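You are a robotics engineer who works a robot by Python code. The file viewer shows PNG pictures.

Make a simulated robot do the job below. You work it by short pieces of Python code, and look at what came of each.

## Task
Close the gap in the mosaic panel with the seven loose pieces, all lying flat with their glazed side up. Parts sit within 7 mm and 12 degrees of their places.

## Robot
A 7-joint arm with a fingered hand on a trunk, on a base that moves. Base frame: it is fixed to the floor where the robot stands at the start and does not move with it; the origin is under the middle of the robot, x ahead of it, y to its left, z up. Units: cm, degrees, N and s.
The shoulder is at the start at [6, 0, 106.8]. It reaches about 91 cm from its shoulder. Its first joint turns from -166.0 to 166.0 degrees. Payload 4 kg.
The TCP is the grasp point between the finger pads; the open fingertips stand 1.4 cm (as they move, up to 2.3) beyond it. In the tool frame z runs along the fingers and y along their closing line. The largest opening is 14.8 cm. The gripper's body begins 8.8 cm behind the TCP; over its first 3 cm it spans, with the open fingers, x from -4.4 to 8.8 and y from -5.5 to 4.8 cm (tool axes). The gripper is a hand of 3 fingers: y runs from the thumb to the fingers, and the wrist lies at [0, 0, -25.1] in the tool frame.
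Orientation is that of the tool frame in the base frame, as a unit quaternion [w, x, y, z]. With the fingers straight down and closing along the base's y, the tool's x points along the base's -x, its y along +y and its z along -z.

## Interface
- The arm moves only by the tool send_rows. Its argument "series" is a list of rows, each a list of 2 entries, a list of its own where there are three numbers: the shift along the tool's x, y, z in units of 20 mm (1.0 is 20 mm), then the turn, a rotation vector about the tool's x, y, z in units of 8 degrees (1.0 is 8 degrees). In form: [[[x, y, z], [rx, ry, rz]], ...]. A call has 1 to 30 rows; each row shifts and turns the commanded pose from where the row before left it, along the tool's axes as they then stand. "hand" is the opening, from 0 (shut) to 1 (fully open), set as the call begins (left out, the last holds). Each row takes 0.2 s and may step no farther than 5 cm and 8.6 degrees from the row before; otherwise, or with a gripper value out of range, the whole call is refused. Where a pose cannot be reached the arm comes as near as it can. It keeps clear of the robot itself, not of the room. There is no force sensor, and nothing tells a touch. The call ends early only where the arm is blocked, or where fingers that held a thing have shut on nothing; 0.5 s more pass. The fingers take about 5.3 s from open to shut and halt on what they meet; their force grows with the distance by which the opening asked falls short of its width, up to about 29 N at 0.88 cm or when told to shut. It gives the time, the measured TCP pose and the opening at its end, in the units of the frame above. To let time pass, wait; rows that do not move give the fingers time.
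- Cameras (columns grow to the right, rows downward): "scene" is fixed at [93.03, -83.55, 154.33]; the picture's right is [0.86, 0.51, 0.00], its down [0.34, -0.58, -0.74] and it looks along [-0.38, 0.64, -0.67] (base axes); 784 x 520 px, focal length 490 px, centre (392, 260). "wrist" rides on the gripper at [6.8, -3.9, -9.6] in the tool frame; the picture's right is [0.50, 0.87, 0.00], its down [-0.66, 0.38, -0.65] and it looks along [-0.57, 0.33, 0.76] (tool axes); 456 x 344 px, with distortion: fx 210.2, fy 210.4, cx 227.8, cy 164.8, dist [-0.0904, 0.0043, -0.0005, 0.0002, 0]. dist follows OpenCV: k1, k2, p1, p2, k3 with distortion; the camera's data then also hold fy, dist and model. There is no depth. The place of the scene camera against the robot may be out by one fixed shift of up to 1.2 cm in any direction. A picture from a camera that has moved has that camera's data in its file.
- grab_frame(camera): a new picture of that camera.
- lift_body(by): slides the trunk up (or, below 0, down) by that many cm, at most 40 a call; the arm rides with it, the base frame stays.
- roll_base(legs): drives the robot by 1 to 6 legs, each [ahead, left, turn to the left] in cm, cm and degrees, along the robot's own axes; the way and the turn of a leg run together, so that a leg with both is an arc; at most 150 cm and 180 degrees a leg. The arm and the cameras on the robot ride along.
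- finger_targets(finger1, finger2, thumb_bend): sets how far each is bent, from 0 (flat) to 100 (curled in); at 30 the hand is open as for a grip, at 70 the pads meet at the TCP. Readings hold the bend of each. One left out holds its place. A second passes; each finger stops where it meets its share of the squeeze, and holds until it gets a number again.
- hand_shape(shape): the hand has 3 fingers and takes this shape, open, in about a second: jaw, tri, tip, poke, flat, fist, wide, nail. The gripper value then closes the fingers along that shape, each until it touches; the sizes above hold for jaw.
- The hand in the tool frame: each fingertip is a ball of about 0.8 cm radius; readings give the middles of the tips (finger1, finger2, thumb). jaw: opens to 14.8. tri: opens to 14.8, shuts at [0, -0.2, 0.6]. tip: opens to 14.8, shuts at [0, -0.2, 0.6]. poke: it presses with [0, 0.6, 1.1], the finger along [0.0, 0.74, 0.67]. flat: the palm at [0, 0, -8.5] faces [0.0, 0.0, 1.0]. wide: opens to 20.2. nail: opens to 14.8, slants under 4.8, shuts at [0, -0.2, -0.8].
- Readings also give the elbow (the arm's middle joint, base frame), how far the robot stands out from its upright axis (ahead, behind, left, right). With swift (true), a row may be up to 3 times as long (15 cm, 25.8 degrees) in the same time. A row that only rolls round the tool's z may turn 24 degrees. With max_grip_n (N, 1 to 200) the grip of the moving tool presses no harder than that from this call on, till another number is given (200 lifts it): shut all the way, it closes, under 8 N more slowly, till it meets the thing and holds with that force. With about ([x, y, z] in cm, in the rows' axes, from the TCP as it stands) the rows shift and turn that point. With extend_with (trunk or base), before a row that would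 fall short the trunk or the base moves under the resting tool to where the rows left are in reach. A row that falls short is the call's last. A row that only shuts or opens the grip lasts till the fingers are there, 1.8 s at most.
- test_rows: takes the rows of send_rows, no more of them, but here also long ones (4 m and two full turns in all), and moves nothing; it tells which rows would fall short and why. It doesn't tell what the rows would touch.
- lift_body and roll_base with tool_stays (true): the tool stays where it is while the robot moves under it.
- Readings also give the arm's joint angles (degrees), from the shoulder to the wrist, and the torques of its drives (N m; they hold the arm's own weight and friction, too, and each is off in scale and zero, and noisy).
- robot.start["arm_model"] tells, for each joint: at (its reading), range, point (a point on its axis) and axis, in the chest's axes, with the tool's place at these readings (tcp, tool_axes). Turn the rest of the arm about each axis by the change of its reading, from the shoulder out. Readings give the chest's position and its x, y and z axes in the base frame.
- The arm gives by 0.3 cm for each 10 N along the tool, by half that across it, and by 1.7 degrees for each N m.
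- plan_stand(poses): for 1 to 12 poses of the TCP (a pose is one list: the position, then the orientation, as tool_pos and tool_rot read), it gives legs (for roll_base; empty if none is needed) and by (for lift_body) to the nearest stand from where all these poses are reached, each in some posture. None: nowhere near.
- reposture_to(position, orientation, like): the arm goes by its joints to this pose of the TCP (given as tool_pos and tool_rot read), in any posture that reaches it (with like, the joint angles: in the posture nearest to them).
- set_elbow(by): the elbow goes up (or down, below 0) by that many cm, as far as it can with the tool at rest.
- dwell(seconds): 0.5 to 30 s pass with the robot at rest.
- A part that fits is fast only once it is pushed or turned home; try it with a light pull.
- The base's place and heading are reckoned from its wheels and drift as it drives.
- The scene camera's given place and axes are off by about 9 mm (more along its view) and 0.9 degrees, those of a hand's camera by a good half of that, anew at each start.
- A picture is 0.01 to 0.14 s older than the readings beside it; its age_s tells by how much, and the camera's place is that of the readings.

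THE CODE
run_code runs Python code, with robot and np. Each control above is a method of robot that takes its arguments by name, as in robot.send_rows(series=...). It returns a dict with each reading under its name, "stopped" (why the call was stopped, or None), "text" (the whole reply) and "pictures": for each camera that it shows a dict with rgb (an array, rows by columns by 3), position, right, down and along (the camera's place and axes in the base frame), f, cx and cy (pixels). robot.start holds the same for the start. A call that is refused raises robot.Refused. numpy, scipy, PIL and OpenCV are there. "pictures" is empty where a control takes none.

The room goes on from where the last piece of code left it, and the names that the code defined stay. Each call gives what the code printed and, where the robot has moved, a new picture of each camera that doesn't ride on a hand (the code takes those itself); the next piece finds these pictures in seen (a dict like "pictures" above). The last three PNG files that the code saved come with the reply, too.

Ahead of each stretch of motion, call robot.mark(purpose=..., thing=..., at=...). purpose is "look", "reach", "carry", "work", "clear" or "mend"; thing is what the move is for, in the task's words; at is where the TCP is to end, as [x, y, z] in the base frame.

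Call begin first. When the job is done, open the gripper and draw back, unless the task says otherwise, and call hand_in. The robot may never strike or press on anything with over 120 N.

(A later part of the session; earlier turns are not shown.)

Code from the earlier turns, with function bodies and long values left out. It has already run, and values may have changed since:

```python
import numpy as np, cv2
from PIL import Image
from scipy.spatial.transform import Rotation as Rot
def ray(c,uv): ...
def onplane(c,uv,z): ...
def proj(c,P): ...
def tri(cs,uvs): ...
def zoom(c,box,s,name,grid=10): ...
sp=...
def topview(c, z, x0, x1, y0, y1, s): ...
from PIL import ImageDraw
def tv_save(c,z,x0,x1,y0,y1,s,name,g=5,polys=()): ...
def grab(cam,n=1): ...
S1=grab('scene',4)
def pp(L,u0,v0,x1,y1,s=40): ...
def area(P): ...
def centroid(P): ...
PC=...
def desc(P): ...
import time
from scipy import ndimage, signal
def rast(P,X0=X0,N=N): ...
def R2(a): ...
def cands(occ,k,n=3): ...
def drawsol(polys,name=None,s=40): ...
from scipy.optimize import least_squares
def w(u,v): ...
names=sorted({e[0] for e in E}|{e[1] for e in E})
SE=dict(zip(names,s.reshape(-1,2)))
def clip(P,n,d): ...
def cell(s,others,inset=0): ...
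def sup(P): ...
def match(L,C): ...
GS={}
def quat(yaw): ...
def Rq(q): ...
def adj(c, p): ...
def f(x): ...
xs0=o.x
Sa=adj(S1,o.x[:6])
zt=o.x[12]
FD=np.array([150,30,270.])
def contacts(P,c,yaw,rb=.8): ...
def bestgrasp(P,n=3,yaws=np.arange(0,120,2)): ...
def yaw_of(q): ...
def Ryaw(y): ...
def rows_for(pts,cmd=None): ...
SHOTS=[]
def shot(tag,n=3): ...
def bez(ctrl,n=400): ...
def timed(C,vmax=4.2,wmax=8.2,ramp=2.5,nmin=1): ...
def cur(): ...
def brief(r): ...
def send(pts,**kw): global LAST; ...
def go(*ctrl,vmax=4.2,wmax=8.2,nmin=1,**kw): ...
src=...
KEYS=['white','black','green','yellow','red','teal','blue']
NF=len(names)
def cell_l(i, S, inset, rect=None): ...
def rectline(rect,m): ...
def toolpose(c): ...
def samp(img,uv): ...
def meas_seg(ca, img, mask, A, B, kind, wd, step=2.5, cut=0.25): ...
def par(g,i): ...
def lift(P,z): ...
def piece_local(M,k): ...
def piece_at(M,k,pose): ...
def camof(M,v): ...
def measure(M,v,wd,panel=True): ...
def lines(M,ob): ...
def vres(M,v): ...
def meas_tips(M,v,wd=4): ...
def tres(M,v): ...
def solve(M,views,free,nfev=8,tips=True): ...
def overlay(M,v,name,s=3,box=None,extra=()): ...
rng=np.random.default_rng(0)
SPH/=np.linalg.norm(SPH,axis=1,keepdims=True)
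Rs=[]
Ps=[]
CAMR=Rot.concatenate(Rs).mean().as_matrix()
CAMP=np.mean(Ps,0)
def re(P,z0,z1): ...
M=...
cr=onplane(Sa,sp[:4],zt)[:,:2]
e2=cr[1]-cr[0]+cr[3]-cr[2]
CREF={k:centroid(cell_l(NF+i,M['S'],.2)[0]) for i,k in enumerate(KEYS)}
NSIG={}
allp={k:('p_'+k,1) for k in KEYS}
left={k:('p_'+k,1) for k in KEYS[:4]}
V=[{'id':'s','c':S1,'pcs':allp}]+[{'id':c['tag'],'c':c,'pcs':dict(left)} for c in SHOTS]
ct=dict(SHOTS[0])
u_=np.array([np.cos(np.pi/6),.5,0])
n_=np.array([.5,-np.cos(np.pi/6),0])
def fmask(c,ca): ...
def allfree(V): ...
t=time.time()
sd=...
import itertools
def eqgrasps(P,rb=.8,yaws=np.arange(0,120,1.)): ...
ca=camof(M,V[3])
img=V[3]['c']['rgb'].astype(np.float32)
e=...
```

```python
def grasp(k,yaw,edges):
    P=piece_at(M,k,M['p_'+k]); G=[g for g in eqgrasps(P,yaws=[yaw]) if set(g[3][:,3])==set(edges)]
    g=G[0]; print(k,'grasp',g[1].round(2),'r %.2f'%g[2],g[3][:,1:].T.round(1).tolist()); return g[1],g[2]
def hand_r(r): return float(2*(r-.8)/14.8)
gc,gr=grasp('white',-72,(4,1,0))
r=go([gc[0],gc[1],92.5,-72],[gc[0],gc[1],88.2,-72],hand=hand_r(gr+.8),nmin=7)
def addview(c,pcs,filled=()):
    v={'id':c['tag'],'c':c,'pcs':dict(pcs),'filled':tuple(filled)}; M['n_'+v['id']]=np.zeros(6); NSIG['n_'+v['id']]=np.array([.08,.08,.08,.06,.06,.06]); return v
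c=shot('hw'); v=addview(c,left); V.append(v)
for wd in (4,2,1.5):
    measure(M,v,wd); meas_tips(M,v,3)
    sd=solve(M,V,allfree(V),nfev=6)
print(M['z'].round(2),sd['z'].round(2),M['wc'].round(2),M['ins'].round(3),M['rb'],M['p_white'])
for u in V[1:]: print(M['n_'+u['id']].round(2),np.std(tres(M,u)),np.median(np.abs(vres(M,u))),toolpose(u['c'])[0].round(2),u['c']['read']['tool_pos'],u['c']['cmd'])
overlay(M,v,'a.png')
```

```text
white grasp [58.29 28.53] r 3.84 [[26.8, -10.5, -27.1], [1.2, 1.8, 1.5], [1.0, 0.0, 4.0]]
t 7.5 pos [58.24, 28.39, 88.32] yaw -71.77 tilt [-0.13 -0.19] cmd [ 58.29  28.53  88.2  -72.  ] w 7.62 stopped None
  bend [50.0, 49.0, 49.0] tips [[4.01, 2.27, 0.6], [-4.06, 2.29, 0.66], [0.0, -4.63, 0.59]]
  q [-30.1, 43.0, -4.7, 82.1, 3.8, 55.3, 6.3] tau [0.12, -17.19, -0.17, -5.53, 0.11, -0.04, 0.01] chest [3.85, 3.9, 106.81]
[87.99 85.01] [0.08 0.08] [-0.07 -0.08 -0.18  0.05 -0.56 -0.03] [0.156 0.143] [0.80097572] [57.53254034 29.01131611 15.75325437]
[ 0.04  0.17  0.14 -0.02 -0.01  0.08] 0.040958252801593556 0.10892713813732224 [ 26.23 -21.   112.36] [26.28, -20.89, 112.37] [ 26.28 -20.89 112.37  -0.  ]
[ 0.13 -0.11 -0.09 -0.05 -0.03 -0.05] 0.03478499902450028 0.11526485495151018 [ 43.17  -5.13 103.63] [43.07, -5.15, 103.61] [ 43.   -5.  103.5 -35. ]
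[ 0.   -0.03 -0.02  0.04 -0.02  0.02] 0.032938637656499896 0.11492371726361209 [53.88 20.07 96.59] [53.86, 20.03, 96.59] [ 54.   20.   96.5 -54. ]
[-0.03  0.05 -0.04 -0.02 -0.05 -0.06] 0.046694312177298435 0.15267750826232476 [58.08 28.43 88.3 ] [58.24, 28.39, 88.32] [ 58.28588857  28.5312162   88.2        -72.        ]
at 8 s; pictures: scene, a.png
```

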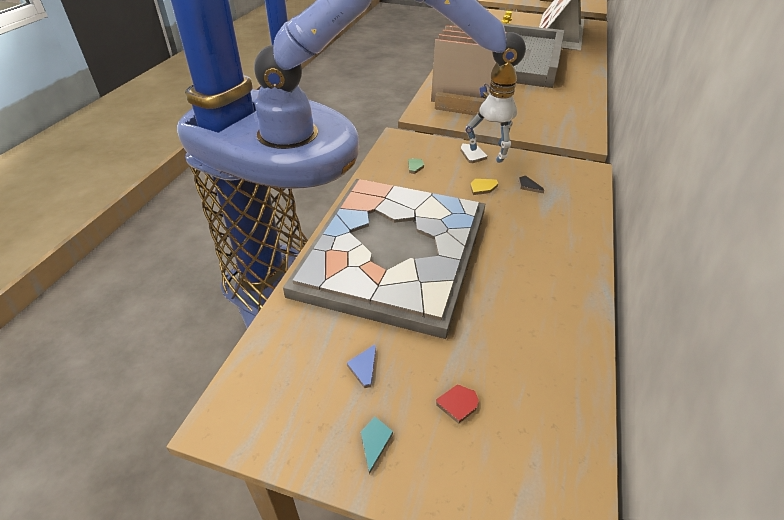

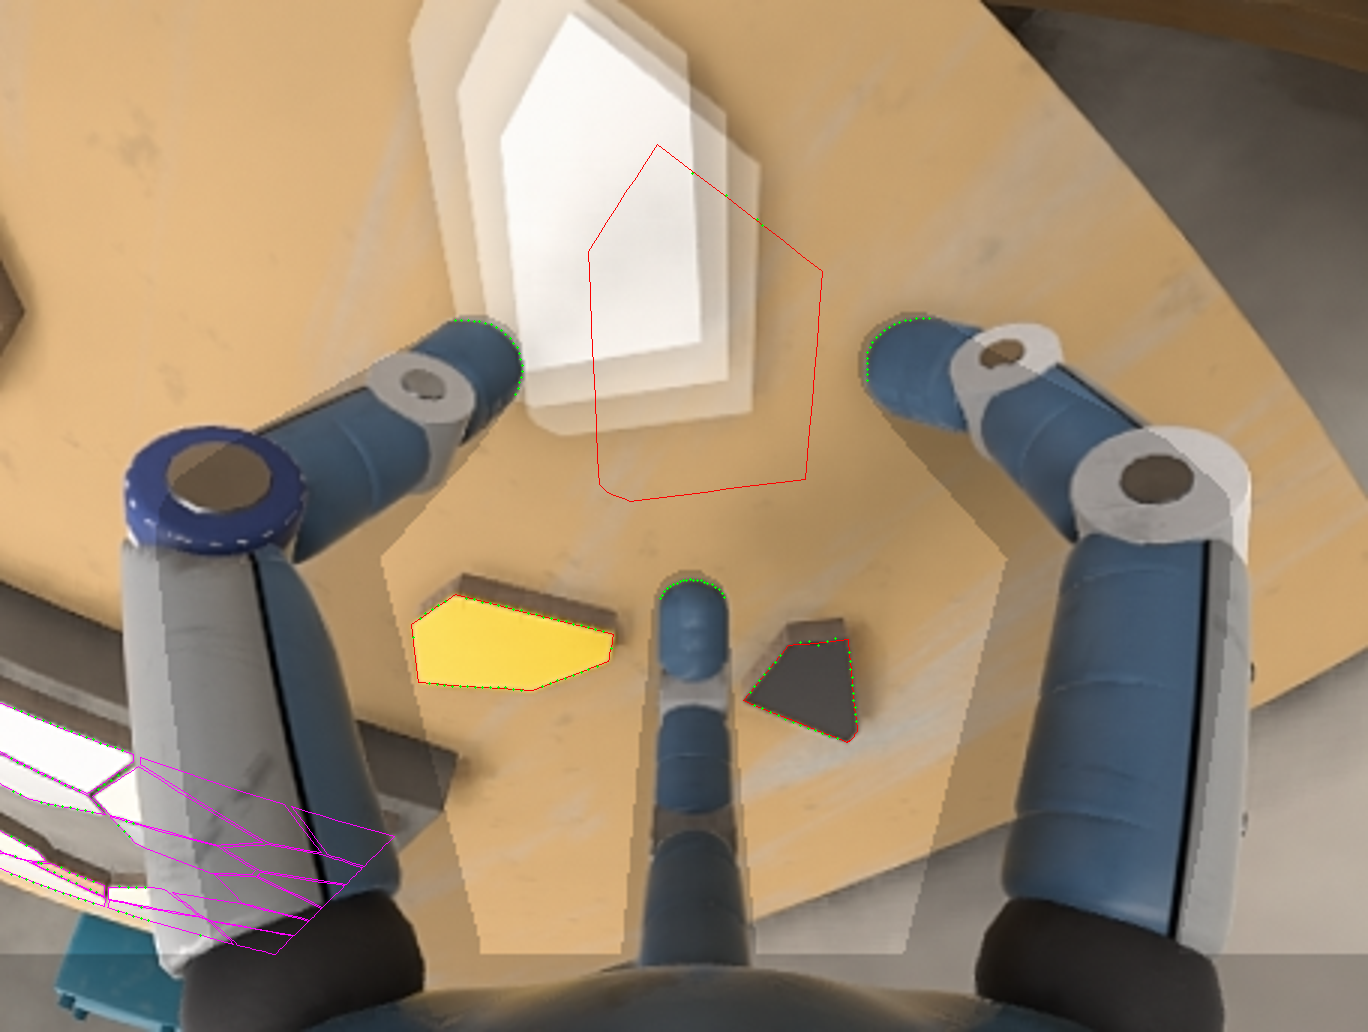

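```python
c=shot('hw2',1); c2=shot('hw3',1)
print(np.abs(c['rgb'].astype(float)-c2['rgb']).max(),c['position'],c2['position'],SHOTS[-3]['position'])
zoom(c2,(0,0,456,344),3,'a.png',grid=20)
S2=grab('scene',2); zoom(S2,(400,110,560,210),8,'b.png')
```

```text
27.0 [52.3  33.68 97.84] [52.3  33.68 97.84] [52.3  33.68 97.84]
at 8 s; pictures: a.png, b.png
```

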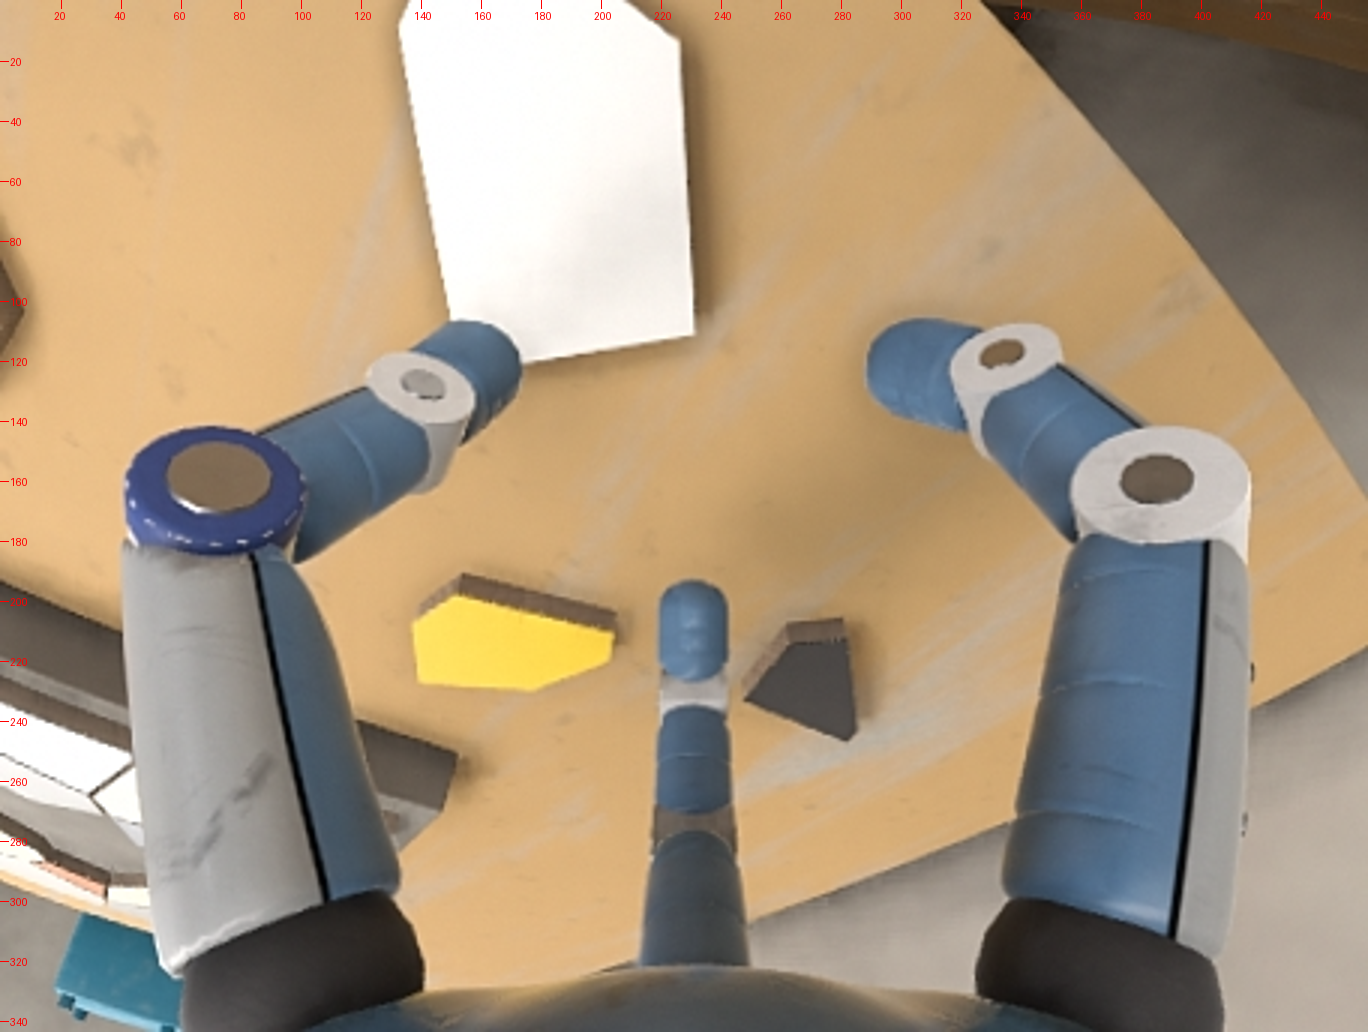

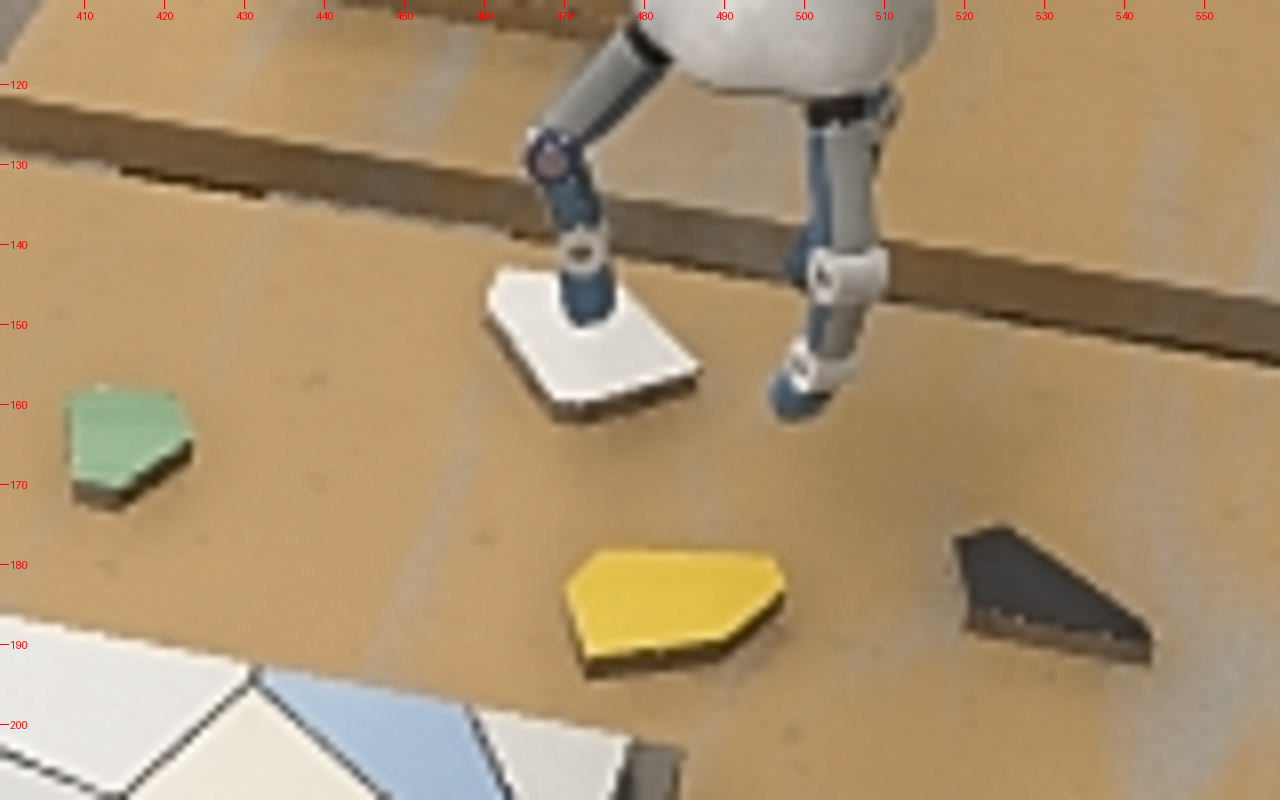

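```python
V.pop()
M['p_white0']=M['p_white'].copy()
for u in V:
    u['pcs']=dict(u['pcs']); u['pcs']['white']=('p_white0',1)
v=addview(c2,left); V.append(v); vs={'id':'s2','c':S2,'pcs':dict(allp)}
a=onplane(camof(M,v),[(695/3,334/3),(805/3,479/3)],M['z'][1]); M['p_white'][:2]+=(a[0]-a[1])[:2]
for wd in (5,3,1.5,1.5):
    for u in V:
        measure(M,u,wd if u is v else 1.5)
        if 'read' in u['c']: meas_tips(M,u,3)
    sd=solve(M,V,allfree(V),nfev=6)
print(M['z'].round(2),sd['z'].round(2),M['wc'].round(2),M['ins'].round(3),M['rb'],M['p_white'],M['p_white0'])
for u in V[1:]: print(M['n_'+u['id']].round(2),np.std(tres(M,u)).round(3),np.median(np.abs(vres(M,u))).round(2))
overlay(M,v,'a.png')
M2={k:a.copy() for k,a in M.items()}; sd=solve(M2,V,allfree(V),nfev=8,tips=False); print('no tips',M2['z'].round(2),sd['z'].round(2),M2['wc'].round(2),sd['wc'].round(2),CAMR@M2['wc'][:3],CAMR@M['wc'][:3])
```

```text
[87.87 84.87] [0.08 0.08] [-0.07 -0.14 -0.14  0.03 -0.62 -0.02] [0.16  0.143] [0.83845223] [52.42695083 29.67530673 16.04302731] [57.50358222 29.10969898 15.70794715]
[-0.01  0.11  0.03  0.   -0.01  0.07] 0.037 0.11
[ 0.05 -0.13 -0.1  -0.07 -0.02 -0.06] 0.035 0.11
[-0.01 -0.01  0.02  0.05  0.01  0.02] 0.033 0.11
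[-0.01  0.06 -0.01  0.    0.   -0.04] 0.038 0.15
no tips [87.94 84.93] [0.33 0.33] [-0.15 -0.15 -0.35  0.03 -0.54 -0.12] [0.18 0.24 0.29 0.04 0.12 0.14] [ 0.2169217  -0.29505255 -0.16668299] [ 0.1344428  -0.16001819 -0.019305  ]
at 8 s; pictures: a.png
```

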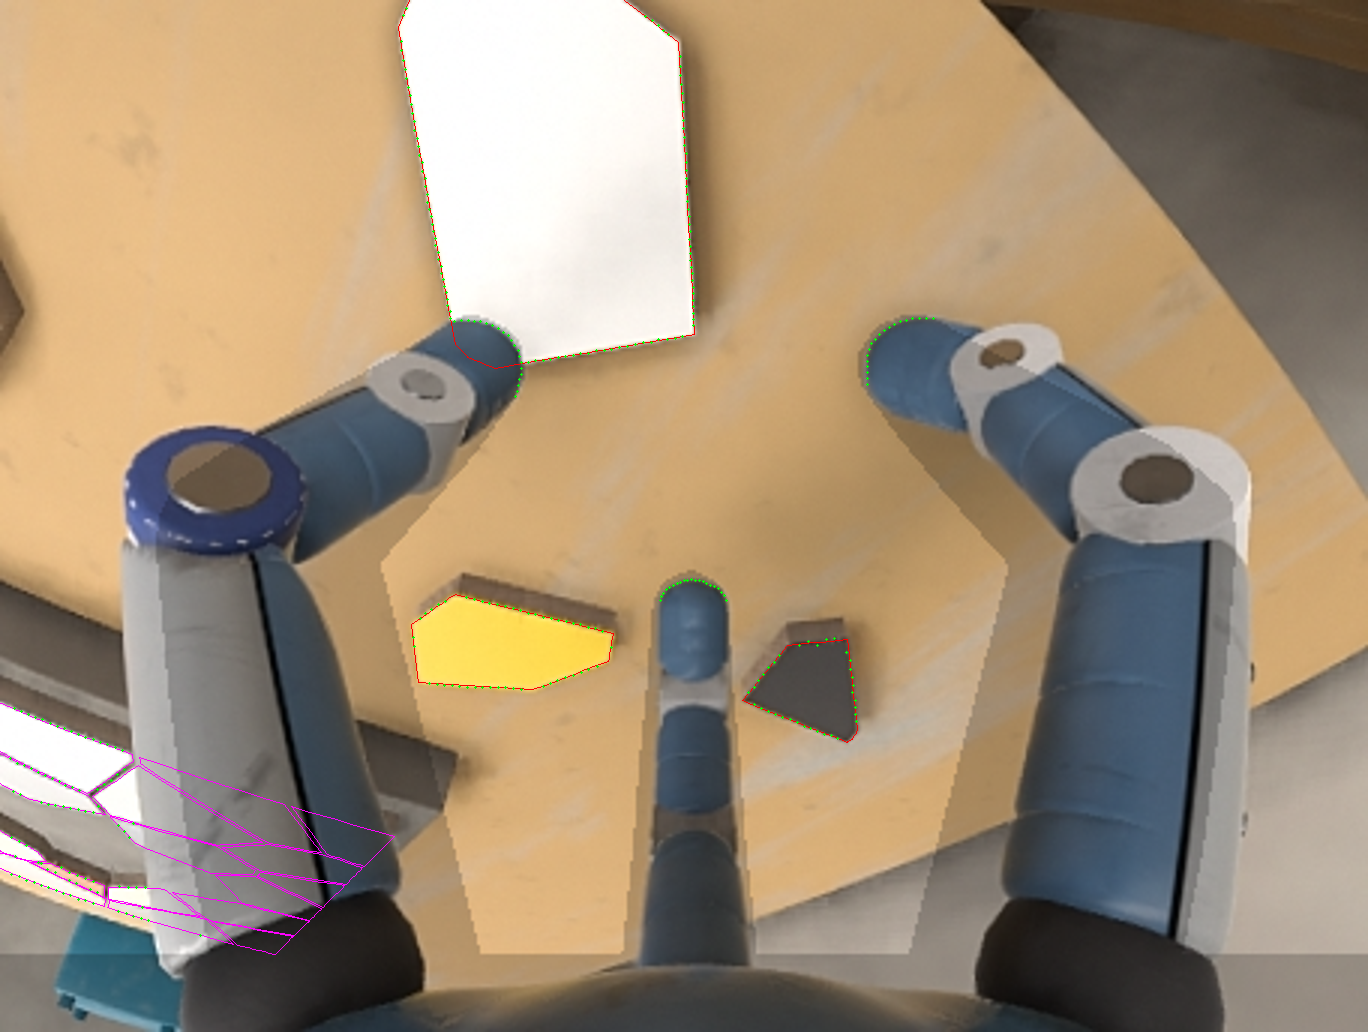

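```python
_shot=shot
def shot(tag): return _shot(tag,1)
gc,gr=grasp('white',-72,(4,1,0))
robot.mark(purpose='reach',thing='white loose piece',at=[float(gc[0]),float(gc[1]),85.5])
r=go([gc[0],gc[1],88.2,-72],[gc[0]+.05,gc[1]+.05,87.0,-72])
def rel_piece(c,k,pose0,z0,wds=(6,3,1.5),tilt=False):
    # pose of a piece in the tool-fixed level frame of this picture (origin TCP, axes as base turned by the yaw), from its edges alone
    ct=dict(c); Rt=Ryaw(0).as_matrix(); Mc=Rt@CAMR; ct.update(position=Rt@CAMP,right=Mc[:,0],down=Mc[:,1],along=Mc[:,2])
    ca=adj(ct,M['wc']); img=c['rgb'].astype(np.float32); mask=fmask(ct,ca); L=piece_local(M,k)[0]; x=np.r_[pose0,z0,0,0]; x0=x.copy()
    def Q(x): return Rot.from_rotvec(np.radians([x[4],x[5],0])).apply(lift(L@R2(x[2]).T,0))+[x[0],x[1],x[3]]
    for wd in wds:
        q=Q(x); ob=[meas_seg(ca,img,mask,q[m],q[(m+1)%len(q)],'step',wd,cut=.15) for m in range(len(q))]; D=[ray(ca,o) if len(o) else np.zeros((0,3)) for o in ob]
        def f(x):
            q=Q(x)-ca['position']; r=[]
            for m,d in enumerate(D):
                n=np.cross(q[m],q[(m+1)%len(q)]); n/=np.hypot(n@ca['right'],n@ca['down']); r.append((d@n/(d@ca['along'])*ca['f']-M['bias'][0])/.3)
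            return np.concatenate(r+[x[4:]/(3 if tilt else .03),[(x[3]-z0)/.3]])
        o=least_squares(f,x,loss='soft_l1'); x=o.x
    im=Image.fromarray(c['rgb']).resize((456*3,344*3),Image.BICUBIC); d=ImageDraw.Draw(im); u=(proj(ca,Q(x))+.5)*3
    d.polygon([tuple(a) for a in u],outline=(255,0,0))
    for a in (np.vstack(ob)+.5)*3: d.ellipse([a[0]-1,a[1]-1,a[0]+1,a[1]+1],fill=(0,255,0))
    print(k,'rel x,y,ang,z,tilt',x.round(2),'n',[len(o_) for o_ in ob],'med %.2f'%(np.median(np.abs(o.fun))*.3))
    return x,im
def torel(pose,T): return np.r_[R2(-T[3])@(pose[:2]-T[:2]),pose[2]-T[3]]
def fromrel(x,T): return np.r_[R2(T[3])@x[:2]+T[:2],x[2]+T[3]]
c=shot('hw4'); x,im=rel_piece(c,'white',torel(M['p_white'],cur()),M['z'][1]-cur()[2]); im.save('a.png')
print('pose in command frame',fromrel(x,cur()),'top z',x[3]+cur()[2]); print(contacts(piece_at(M,'white',x[:3]),np.zeros(2),0).round(2))
```

```text
white grasp [53.26 29.05] r 3.84 [[26.8, -10.2, -27.3], [1.2, 1.8, 1.6], [1.0, 0.0, 4.0]]
t 8.9 pos [53.4, 29.09, 87.02] yaw -71.77 tilt [-0.07 -0.09] cmd [ 53.31  29.1   87.   -72.  ] w 7.62 stopped None
  bend [50.0, 49.0, 49.0] tips [[4.01, 2.27, 0.6], [-4.06, 2.29, 0.66], [0.0, -4.63, 0.59]]
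  q [-33.4, 38.5, -4.4, 93.3, 3.5, 48.5, 9.4] tau [-0.52, -16.07, -0.11, -5.22, 0.15, -0.02, 0.05] chest [3.84, 3.89, 106.8]
white rel x,y,ang,z,tilt [-8.300e-01 -7.900e-01  8.816e+01 -2.160e+00  0.000e+00  1.000e-02] n [22, 27, 28, 16, 30, 0, 1] med 0.13
pose in command frame [52.29858326 29.65327632 16.15519125] top z 84.83703152045837
[[  3.65  26.72   1.41   1.  ]
 [  3.73 -10.32   1.98   0.  ]
 [  4.04 -27.43   1.59   4.  ]]
at 9 s; pictures: scene, a.png
```

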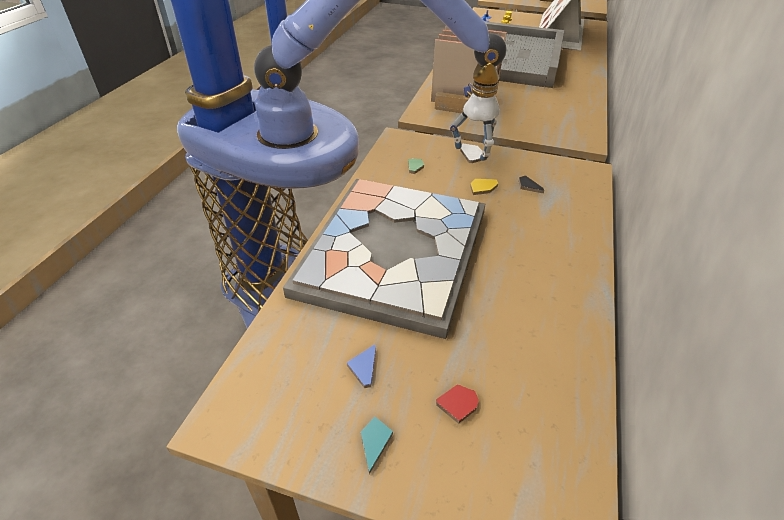

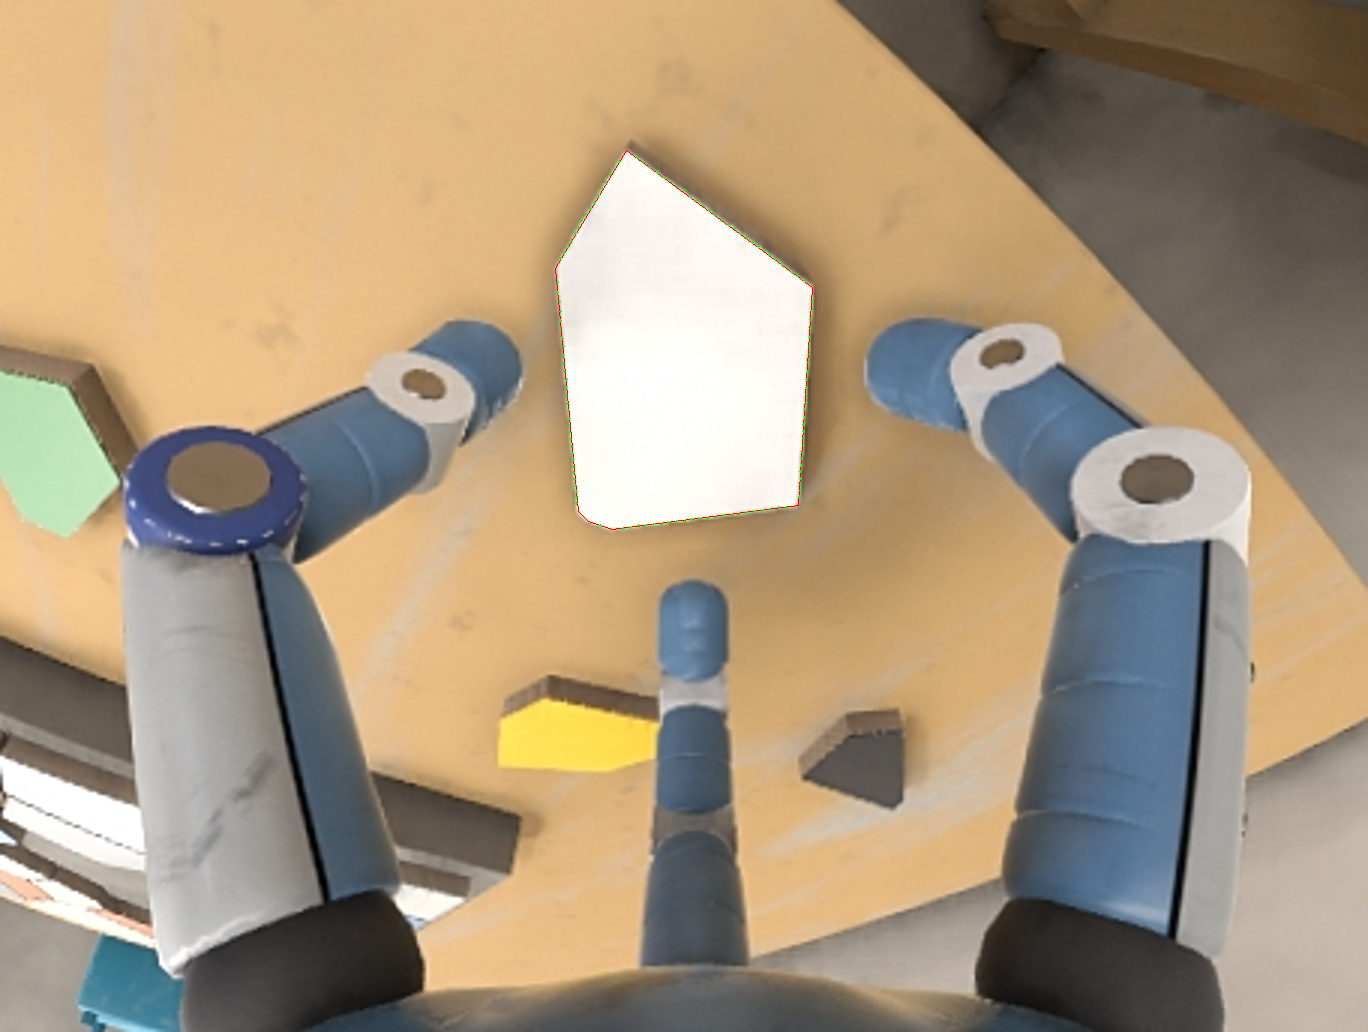

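```python
np.set_printoptions(suppress=True)
def grasp2(k,pose,yaw,edges):
    P=piece_at(M,k,pose); g=[g for g in eqgrasps(P,yaws=[yaw]) if set(g[3][:,3])==set(edges)][0]
    print(k,'grasp',g[1].round(2),'r %.2f'%g[2],g[3][:,1:].T.round(1).tolist()); return g[1],g[2]
pw_=fromrel(x,cur()); ztop=x[3]+cur()[2]
gc,gr=grasp2('white',pw_,-72,(4,1,0))
r=go([gc[0],gc[1],ztop+.58,-72],nmin=3)
c=shot('w_down'); x,im=rel_piece(c,'white',torel(pw_,cur()),-.6); im.save('a.png')
r=send([cur()],hand=0,max_grip_n=8)
c=shot('w_grip'); x,im=rel_piece(c,'white',x[:3],x[3],tilt=True); im.save('b.png')
print(contacts(piece_at(M,'white',x[:3]),np.zeros(2),0).round(2))
```

```text
white grasp [53.13 29.03] r 3.84 [[26.7, -10.3, -27.4], [1.2, 1.8, 1.6], [1.0, 0.0, 4.0]]
t 9.7 pos [53.13, 29.04, 85.58] yaw -71.77 tilt [-0.07 -0.09] cmd [ 53.13  29.03  85.42 -72.  ] w 7.64 stopped None
  bend [49.0, 49.0, 49.0] tips [[4.01, 2.27, 0.6], [-3.95, 2.37, 0.57], [0.0, -4.63, 0.59]]
  q [-33.3, 39.7, -4.2, 94.4, 3.6, 46.1, 9.3] tau [-0.35, -14.48, -0.19, -3.72, 0.11, 0.28, 0.04] chest [3.82, 3.88, 106.82]
white rel x,y,ang,z,tilt [-0.83 -0.48 88.11 -0.65  0.01  0.  ] n [19, 28, 31, 17, 31, 0, 1] med 0.13
t 11.3 pos [53.11, 29.05, 85.55] yaw -71.77 tilt [0. 0.] cmd [ 53.13  29.03  85.42 -72.  ] w 5.63 stopped None
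  bend [54.0, 55.0, 56.0] tips [[3.28, 1.96, 0.6], [-3.09, 1.87, 0.58], [0.05, -3.34, 0.52]]
  q [-33.3, 39.6, -4.2, 94.5, 3.6, 46.1, 9.3] tau [0.03, -14.33, -0.25, -4.29, 0.1, 0.25, 0.03] chest [3.84, 3.89, 106.8]
white rel x,y,ang,z,tilt [-0.9  -0.35 87.99 -0.61  0.28  0.2 ] n [14, 16, 31, 17, 19, 0, 1] med 0.11
[[  4.11  26.88   1.     1.  ]
 [  3.96 -10.15   1.57   0.  ]
 [  3.56 -27.26   1.68   4.  ]]
at 11 s; pictures: scene, a.png, b.png
```

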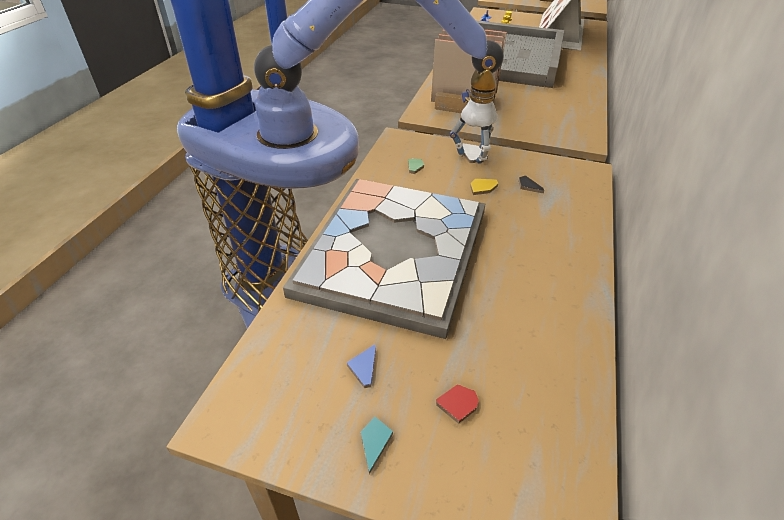

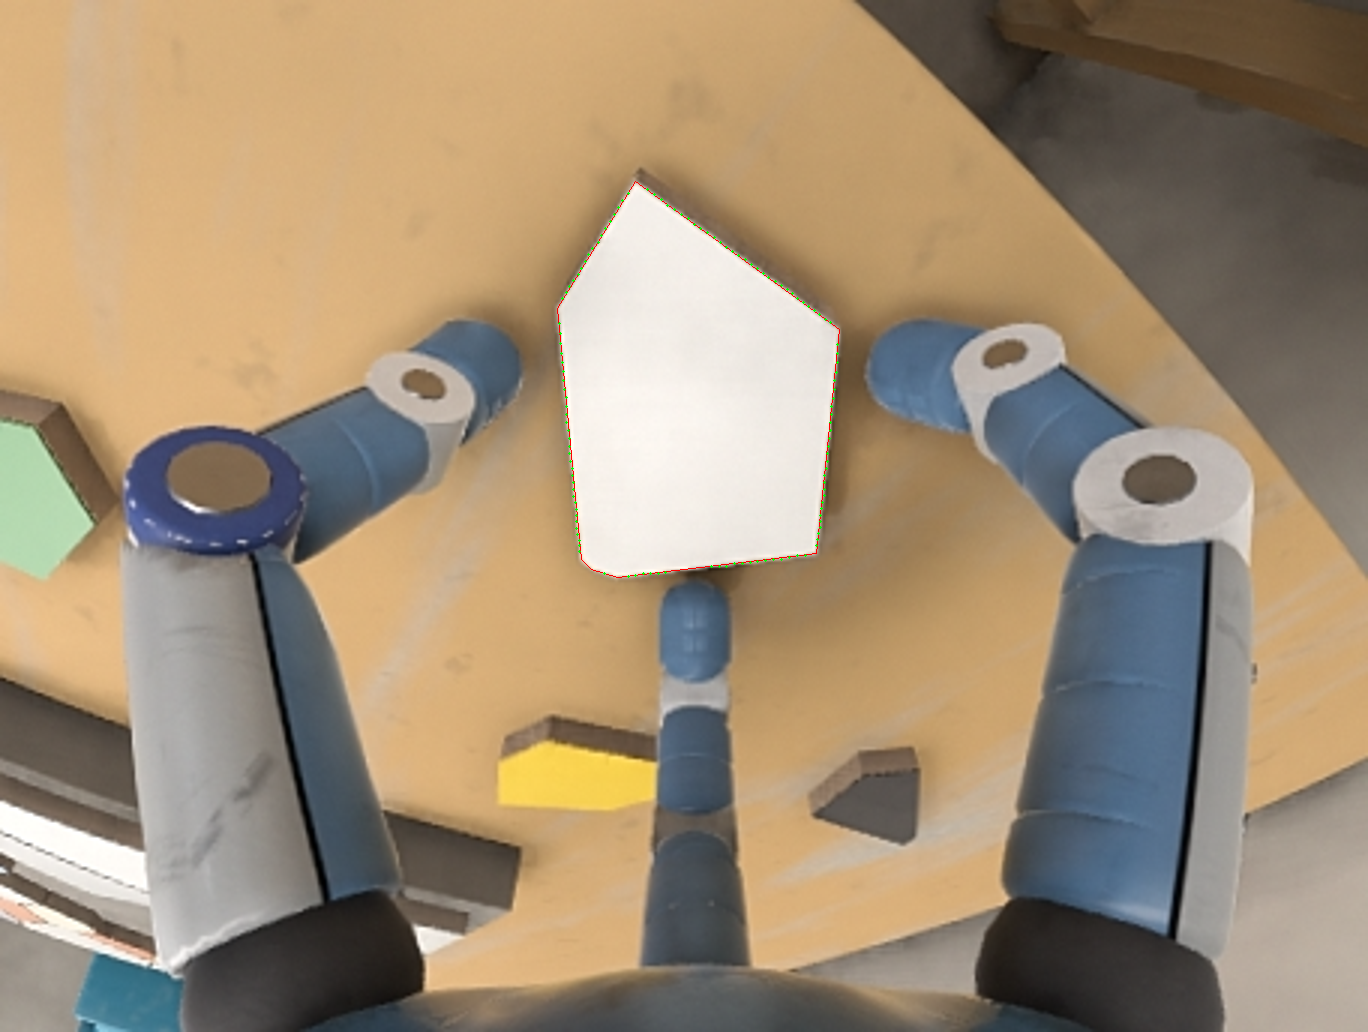

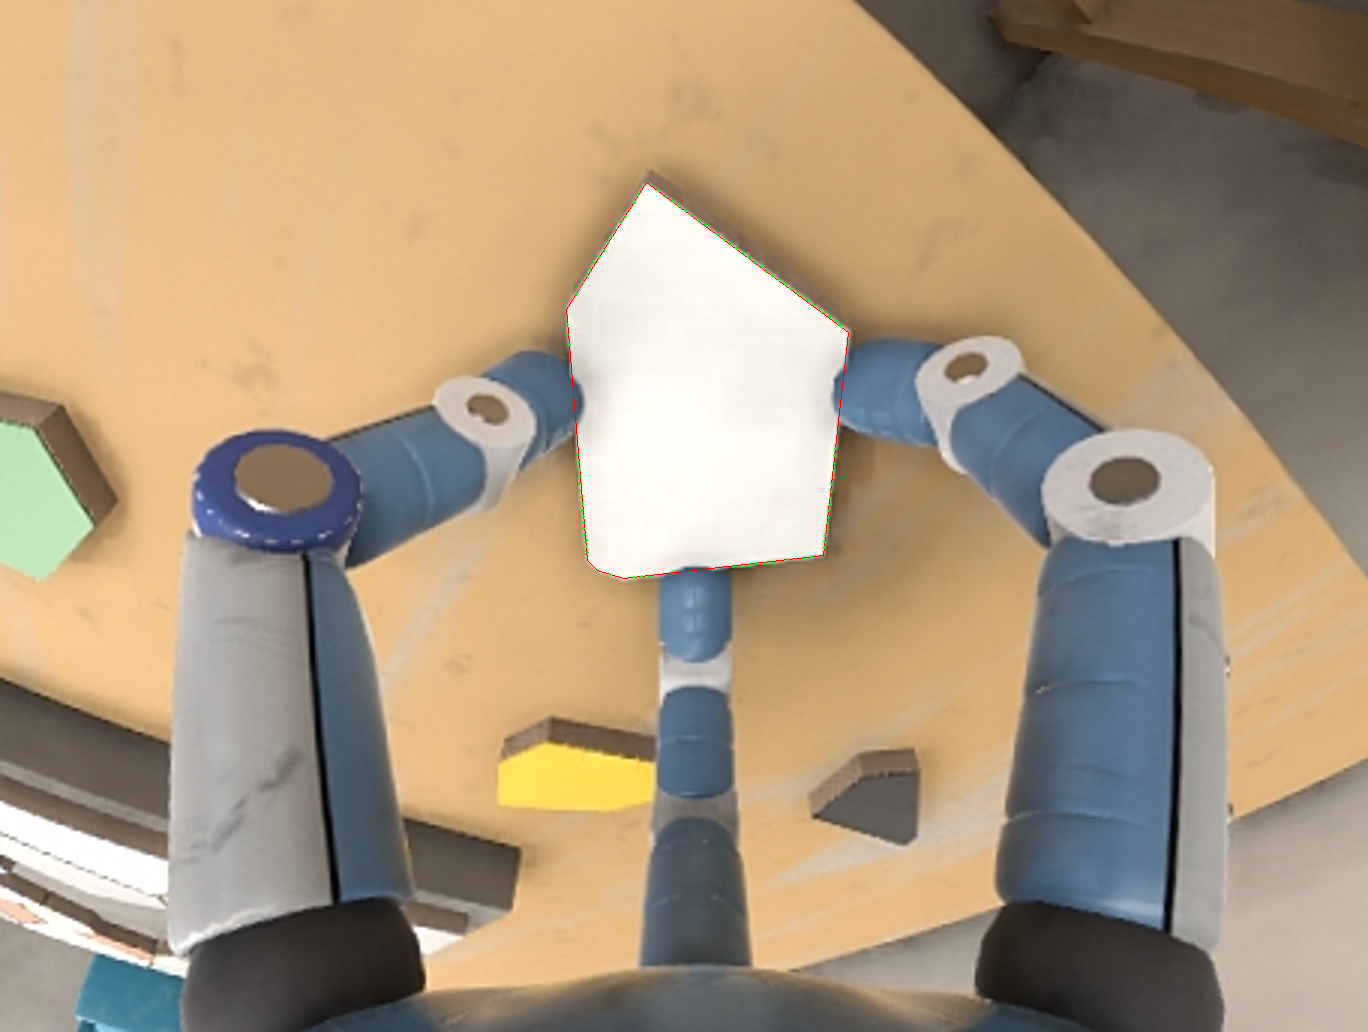

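```python
def target(k): return np.r_[CREF[k],0.]
def place_T(k,x,tg=None,near=None):
    tg=target(k) if tg is None else tg
    yaw=tg[2]-x[2]; near=cur()[3] if near is None else near; yaw=near+(yaw-near+180)%360-180
    return np.r_[tg[:2]-R2(yaw)@x[:2],0,yaw]
T=place_T('white',x); print(T)
robot.mark(purpose='carry',thing='white loose piece',at=[float(T[0]),float(T[1]),89.5])
p0=cur()
r=go([p0[0],p0[1],88,p0[3]],[p0[0]+.2,p0[1]-1.2,89,p0[3]-1],vmax=1.2,nmin=5)
c=shot('w_lift'); x,im=rel_piece(c,'white',x[:3],x[3],tilt=True); im.save('a.png')
```

```text
[ 60.90579575 -15.35838172   0.         -87.99155701]
t 13.0 pos [53.31, 27.79, 89.15] yaw -72.85 tilt [0. 0.] cmd [ 53.33  27.83  89.   -73.  ] w 5.58 stopped None
  bend [54.0, 55.0, 56.0] tips [[3.31, 1.85, 0.64], [-3.09, 1.87, 0.58], [0.05, -3.34, 0.52]]
  q [-32.3, 35.3, -4.7, 94.9, 3.4, 50.0, 9.0] tau [-0.75, -15.79, -0.45, -5.27, 0.01, 0.1, 0.09] chest [3.85, 3.9, 106.8]
white rel x,y,ang,z,tilt [-0.91 -0.37 88.29 -0.63  0.38 -0.11] n [14, 16, 31, 17, 19, 0, 1] med 0.12
at 13 s; pictures: scene, a.png
```

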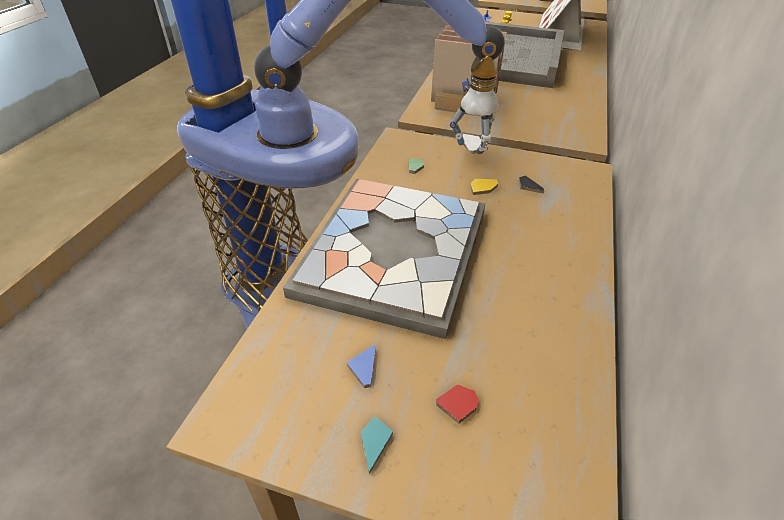

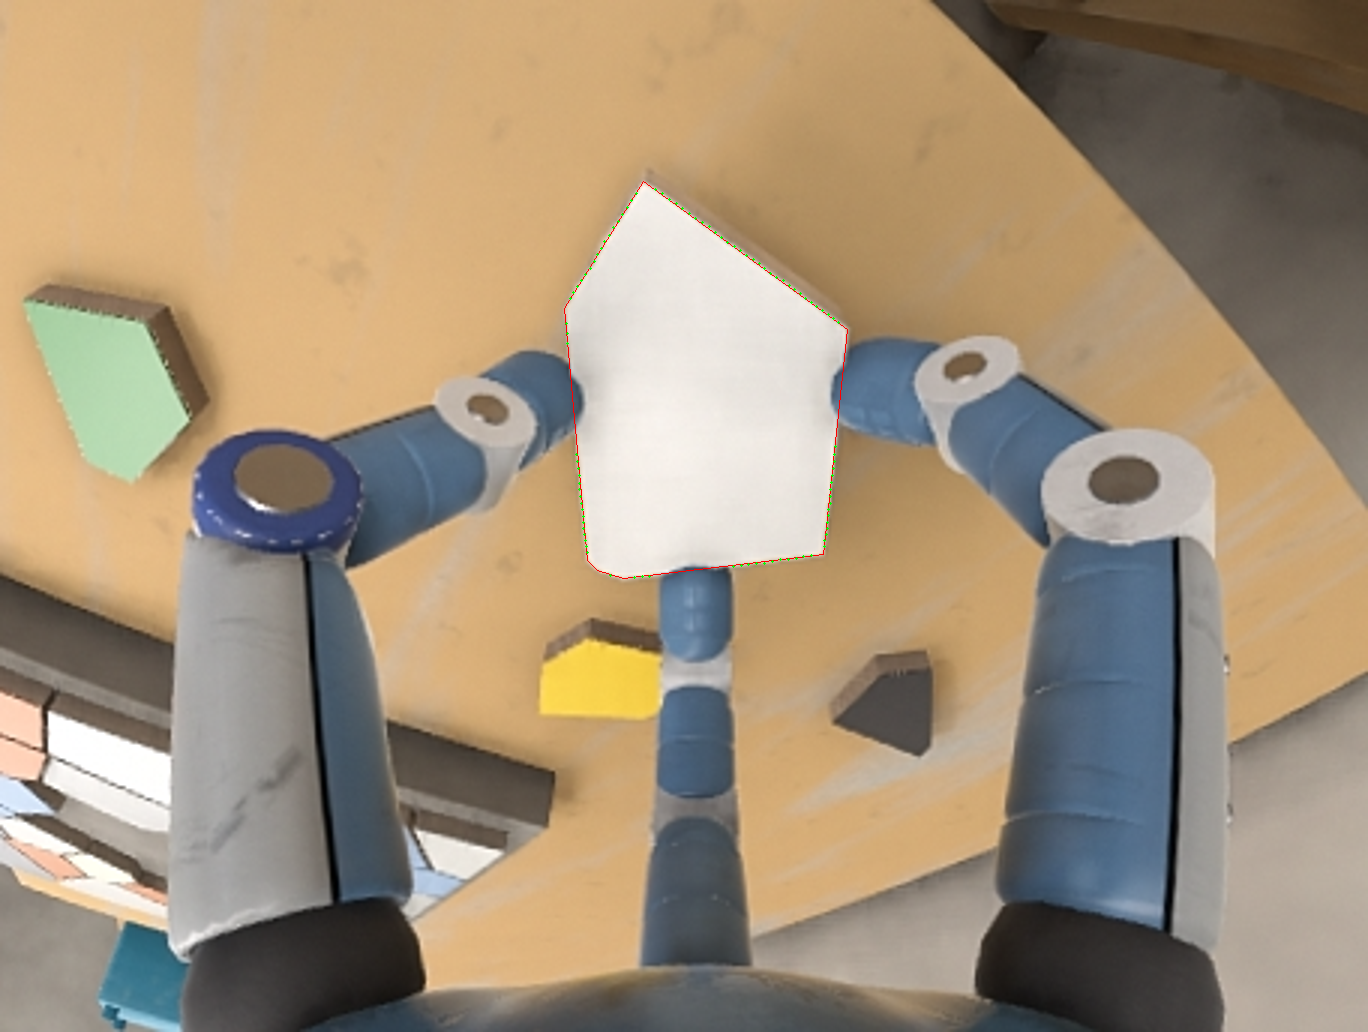

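```python
def relQ(k,x,dz=0,grow=0):
    L=piece_local(M,k)[0]; L=L*(1+grow/np.linalg.norm(L,axis=1,keepdims=True))
    return Rot.from_rotvec(np.radians([x[4],x[5],0])).apply(lift(L@R2(x[2]).T,dz))+[x[0],x[1],x[3]]
def relcam(c):
    ct=dict(c); Rt=Ryaw(0).as_matrix(); Mc=Rt@CAMR; ct.update(position=Rt@CAMP,right=Mc[:,0],down=Mc[:,1],along=Mc[:,2]); return adj(ct,M['wc'])
def cm(c): return np.c_[c['right'],c['down'],c['along']]
PLACED=[]
OFF=np.zeros(4)   # odometry drift: world = R(OFF[3])*reading + OFF[:3]
def fix(c):
    o=dict(c); R=Rot.from_euler('z',OFF[3],degrees=True)
    for k in('right','down','along','position'): o[k]=R.apply(c[k])
    o['position']=o['position']+OFF[:3]; return o
def locate(c,held=None,x=None,wds=(6,3,1.5,1.5),newp=()):
    v=addview(fix(c),{k:('q_'+k,0) for k in PLACED},filled=()); nk='n_'+v['id']; NSIG[nk]=np.array([.3,.3,.3,.15,.15,.15])
    if held:
        m=np.zeros(c['rgb'].shape[:2],np.uint8); uv=proj(relcam(c),np.vstack([relQ(held,x,0,.1),relQ(held,x,-.92,.1)]))
        cv2.fillConvexPoly(m,cv2.convexHull(uv.round().astype(np.int32)),1); v['extra_mask']=m
    for wd in wds:
        measure(M,v,wd); sd=solve(M,[v],[nk]+['q_'+k for k in newp],nfev=10)
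    print('camera fix',M[nk].round(2),'sd',sd[nk].round(2),'n',len(v['d']),'med %.2f'%np.median(np.abs(vres(M,v))))
    return v
def seg_gap(P,Q):
    # separation of two convex polygons (negative: overlap)
    best=-9
    for A,B in((P,Q),(Q,P)):
        e=np.roll(A,-1,0)-A; n=np.c_[e[:,1],-e[:,0]]/np.linalg.norm(e,axis=1)[:,None]
        best=max(best,((B@n.T).min(0)-(A*n).sum(1)).max())
    return best
def clear(k,P):
    o={names[i]:seg_gap(P,cell_l(i,M['S'],M['ins'][1],M['rect'])[0]) for i in range(NF)}
    o.update({j:seg_gap(P,piece_at(M,j,M['q_'+j])) for j in PLACED if j!=k})
    return {a:round(float(b),2) for a,b in o.items() if b<.8}
def align(k,x,tag):
    c=shot(tag); x,_=rel_piece(c,k,x[:3],x[3],wds=(3,1.5,1.5),tilt=True); v=locate(c,k,x)
    ca=camof(M,v); cr=relcam(c); Rw=cm(ca)@cm(cr).T; tw=ca['position']-Rw@cr['position']
    Q=relQ(k,x)@Rw.T+tw; ce=Rw@[x[0],x[1],x[3]]+tw; ang=(x[2]+np.degrees(np.arctan2(Rw[1,0],Rw[0,0]))+180)%360-180
    pose=np.r_[ce[:2],ang]
    print('TCP by sight',tw.round(2),'over tiles %.2f'%(tw[2]-M['z'][0]),'piece error',(pose-target(k)).round(2),'top over tiles',(Q[:,2]-M['z'][0]).round(2)); print('clearance',clear(k,Q[:,:2]))
    overlay(M,v,'a.png',extra=[(Q,(255,0,0)),(lift(piece_at(M,k,target(k)),ce[2]),(0,0,255))])
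    return x,v,pose,tw
T=place_T('white',x); p0=cur()
r=go([p0[0]+.8,p0[1]-5,94,p0[3]-3],[T[0]-.5,T[1]+3,94.5,T[3]],[T[0],T[1],90.4,T[3]],vmax=3.8)
x,v,pose,tw=align('white',x,'w_hov')
```

```text
t 16.2 pos [61.06, -15.38, 90.33] yaw -88.30 tilt [-0.24  0.08] cmd [ 60.92 -15.37  90.4  -88.29] w 5.57 stopped None
  bend [54.0, 55.0, 56.0] tips [[3.31, 1.85, 0.64], [-3.09, 1.87, 0.58], [-0.03, -3.4, 0.59]]
  q [12.4, 42.7, -13.0, 79.6, 10.2, 59.1, -29.1] tau [-0.79, -17.74, -1.34, -5.71, -0.02, -0.01, 0.1] chest [3.86, 3.88, 106.84]
white rel x,y,ang,z,tilt [-0.93 -0.42 88.47 -0.61  0.36  0.23] n [14, 16, 31, 17, 19, 0, 1] med 0.11
camera fix [ 0.02  0.04  0.02 -0.   -0.08 -0.01] sd [0.01 0.01 0.01 0.03 0.03 0.02] n 475 med 0.20
TCP by sight [ 61.02 -15.3   90.38] over tiles 2.51 piece error [0.04 0.09 0.19] top over tiles [1.88 1.9  1.92 1.92 1.9  1.87 1.87]
clearance {'E': 0.21, 'G': 0.2, 'H': 0.33, 'K': 0.39}
at 16 s; pictures: scene, a.png
```

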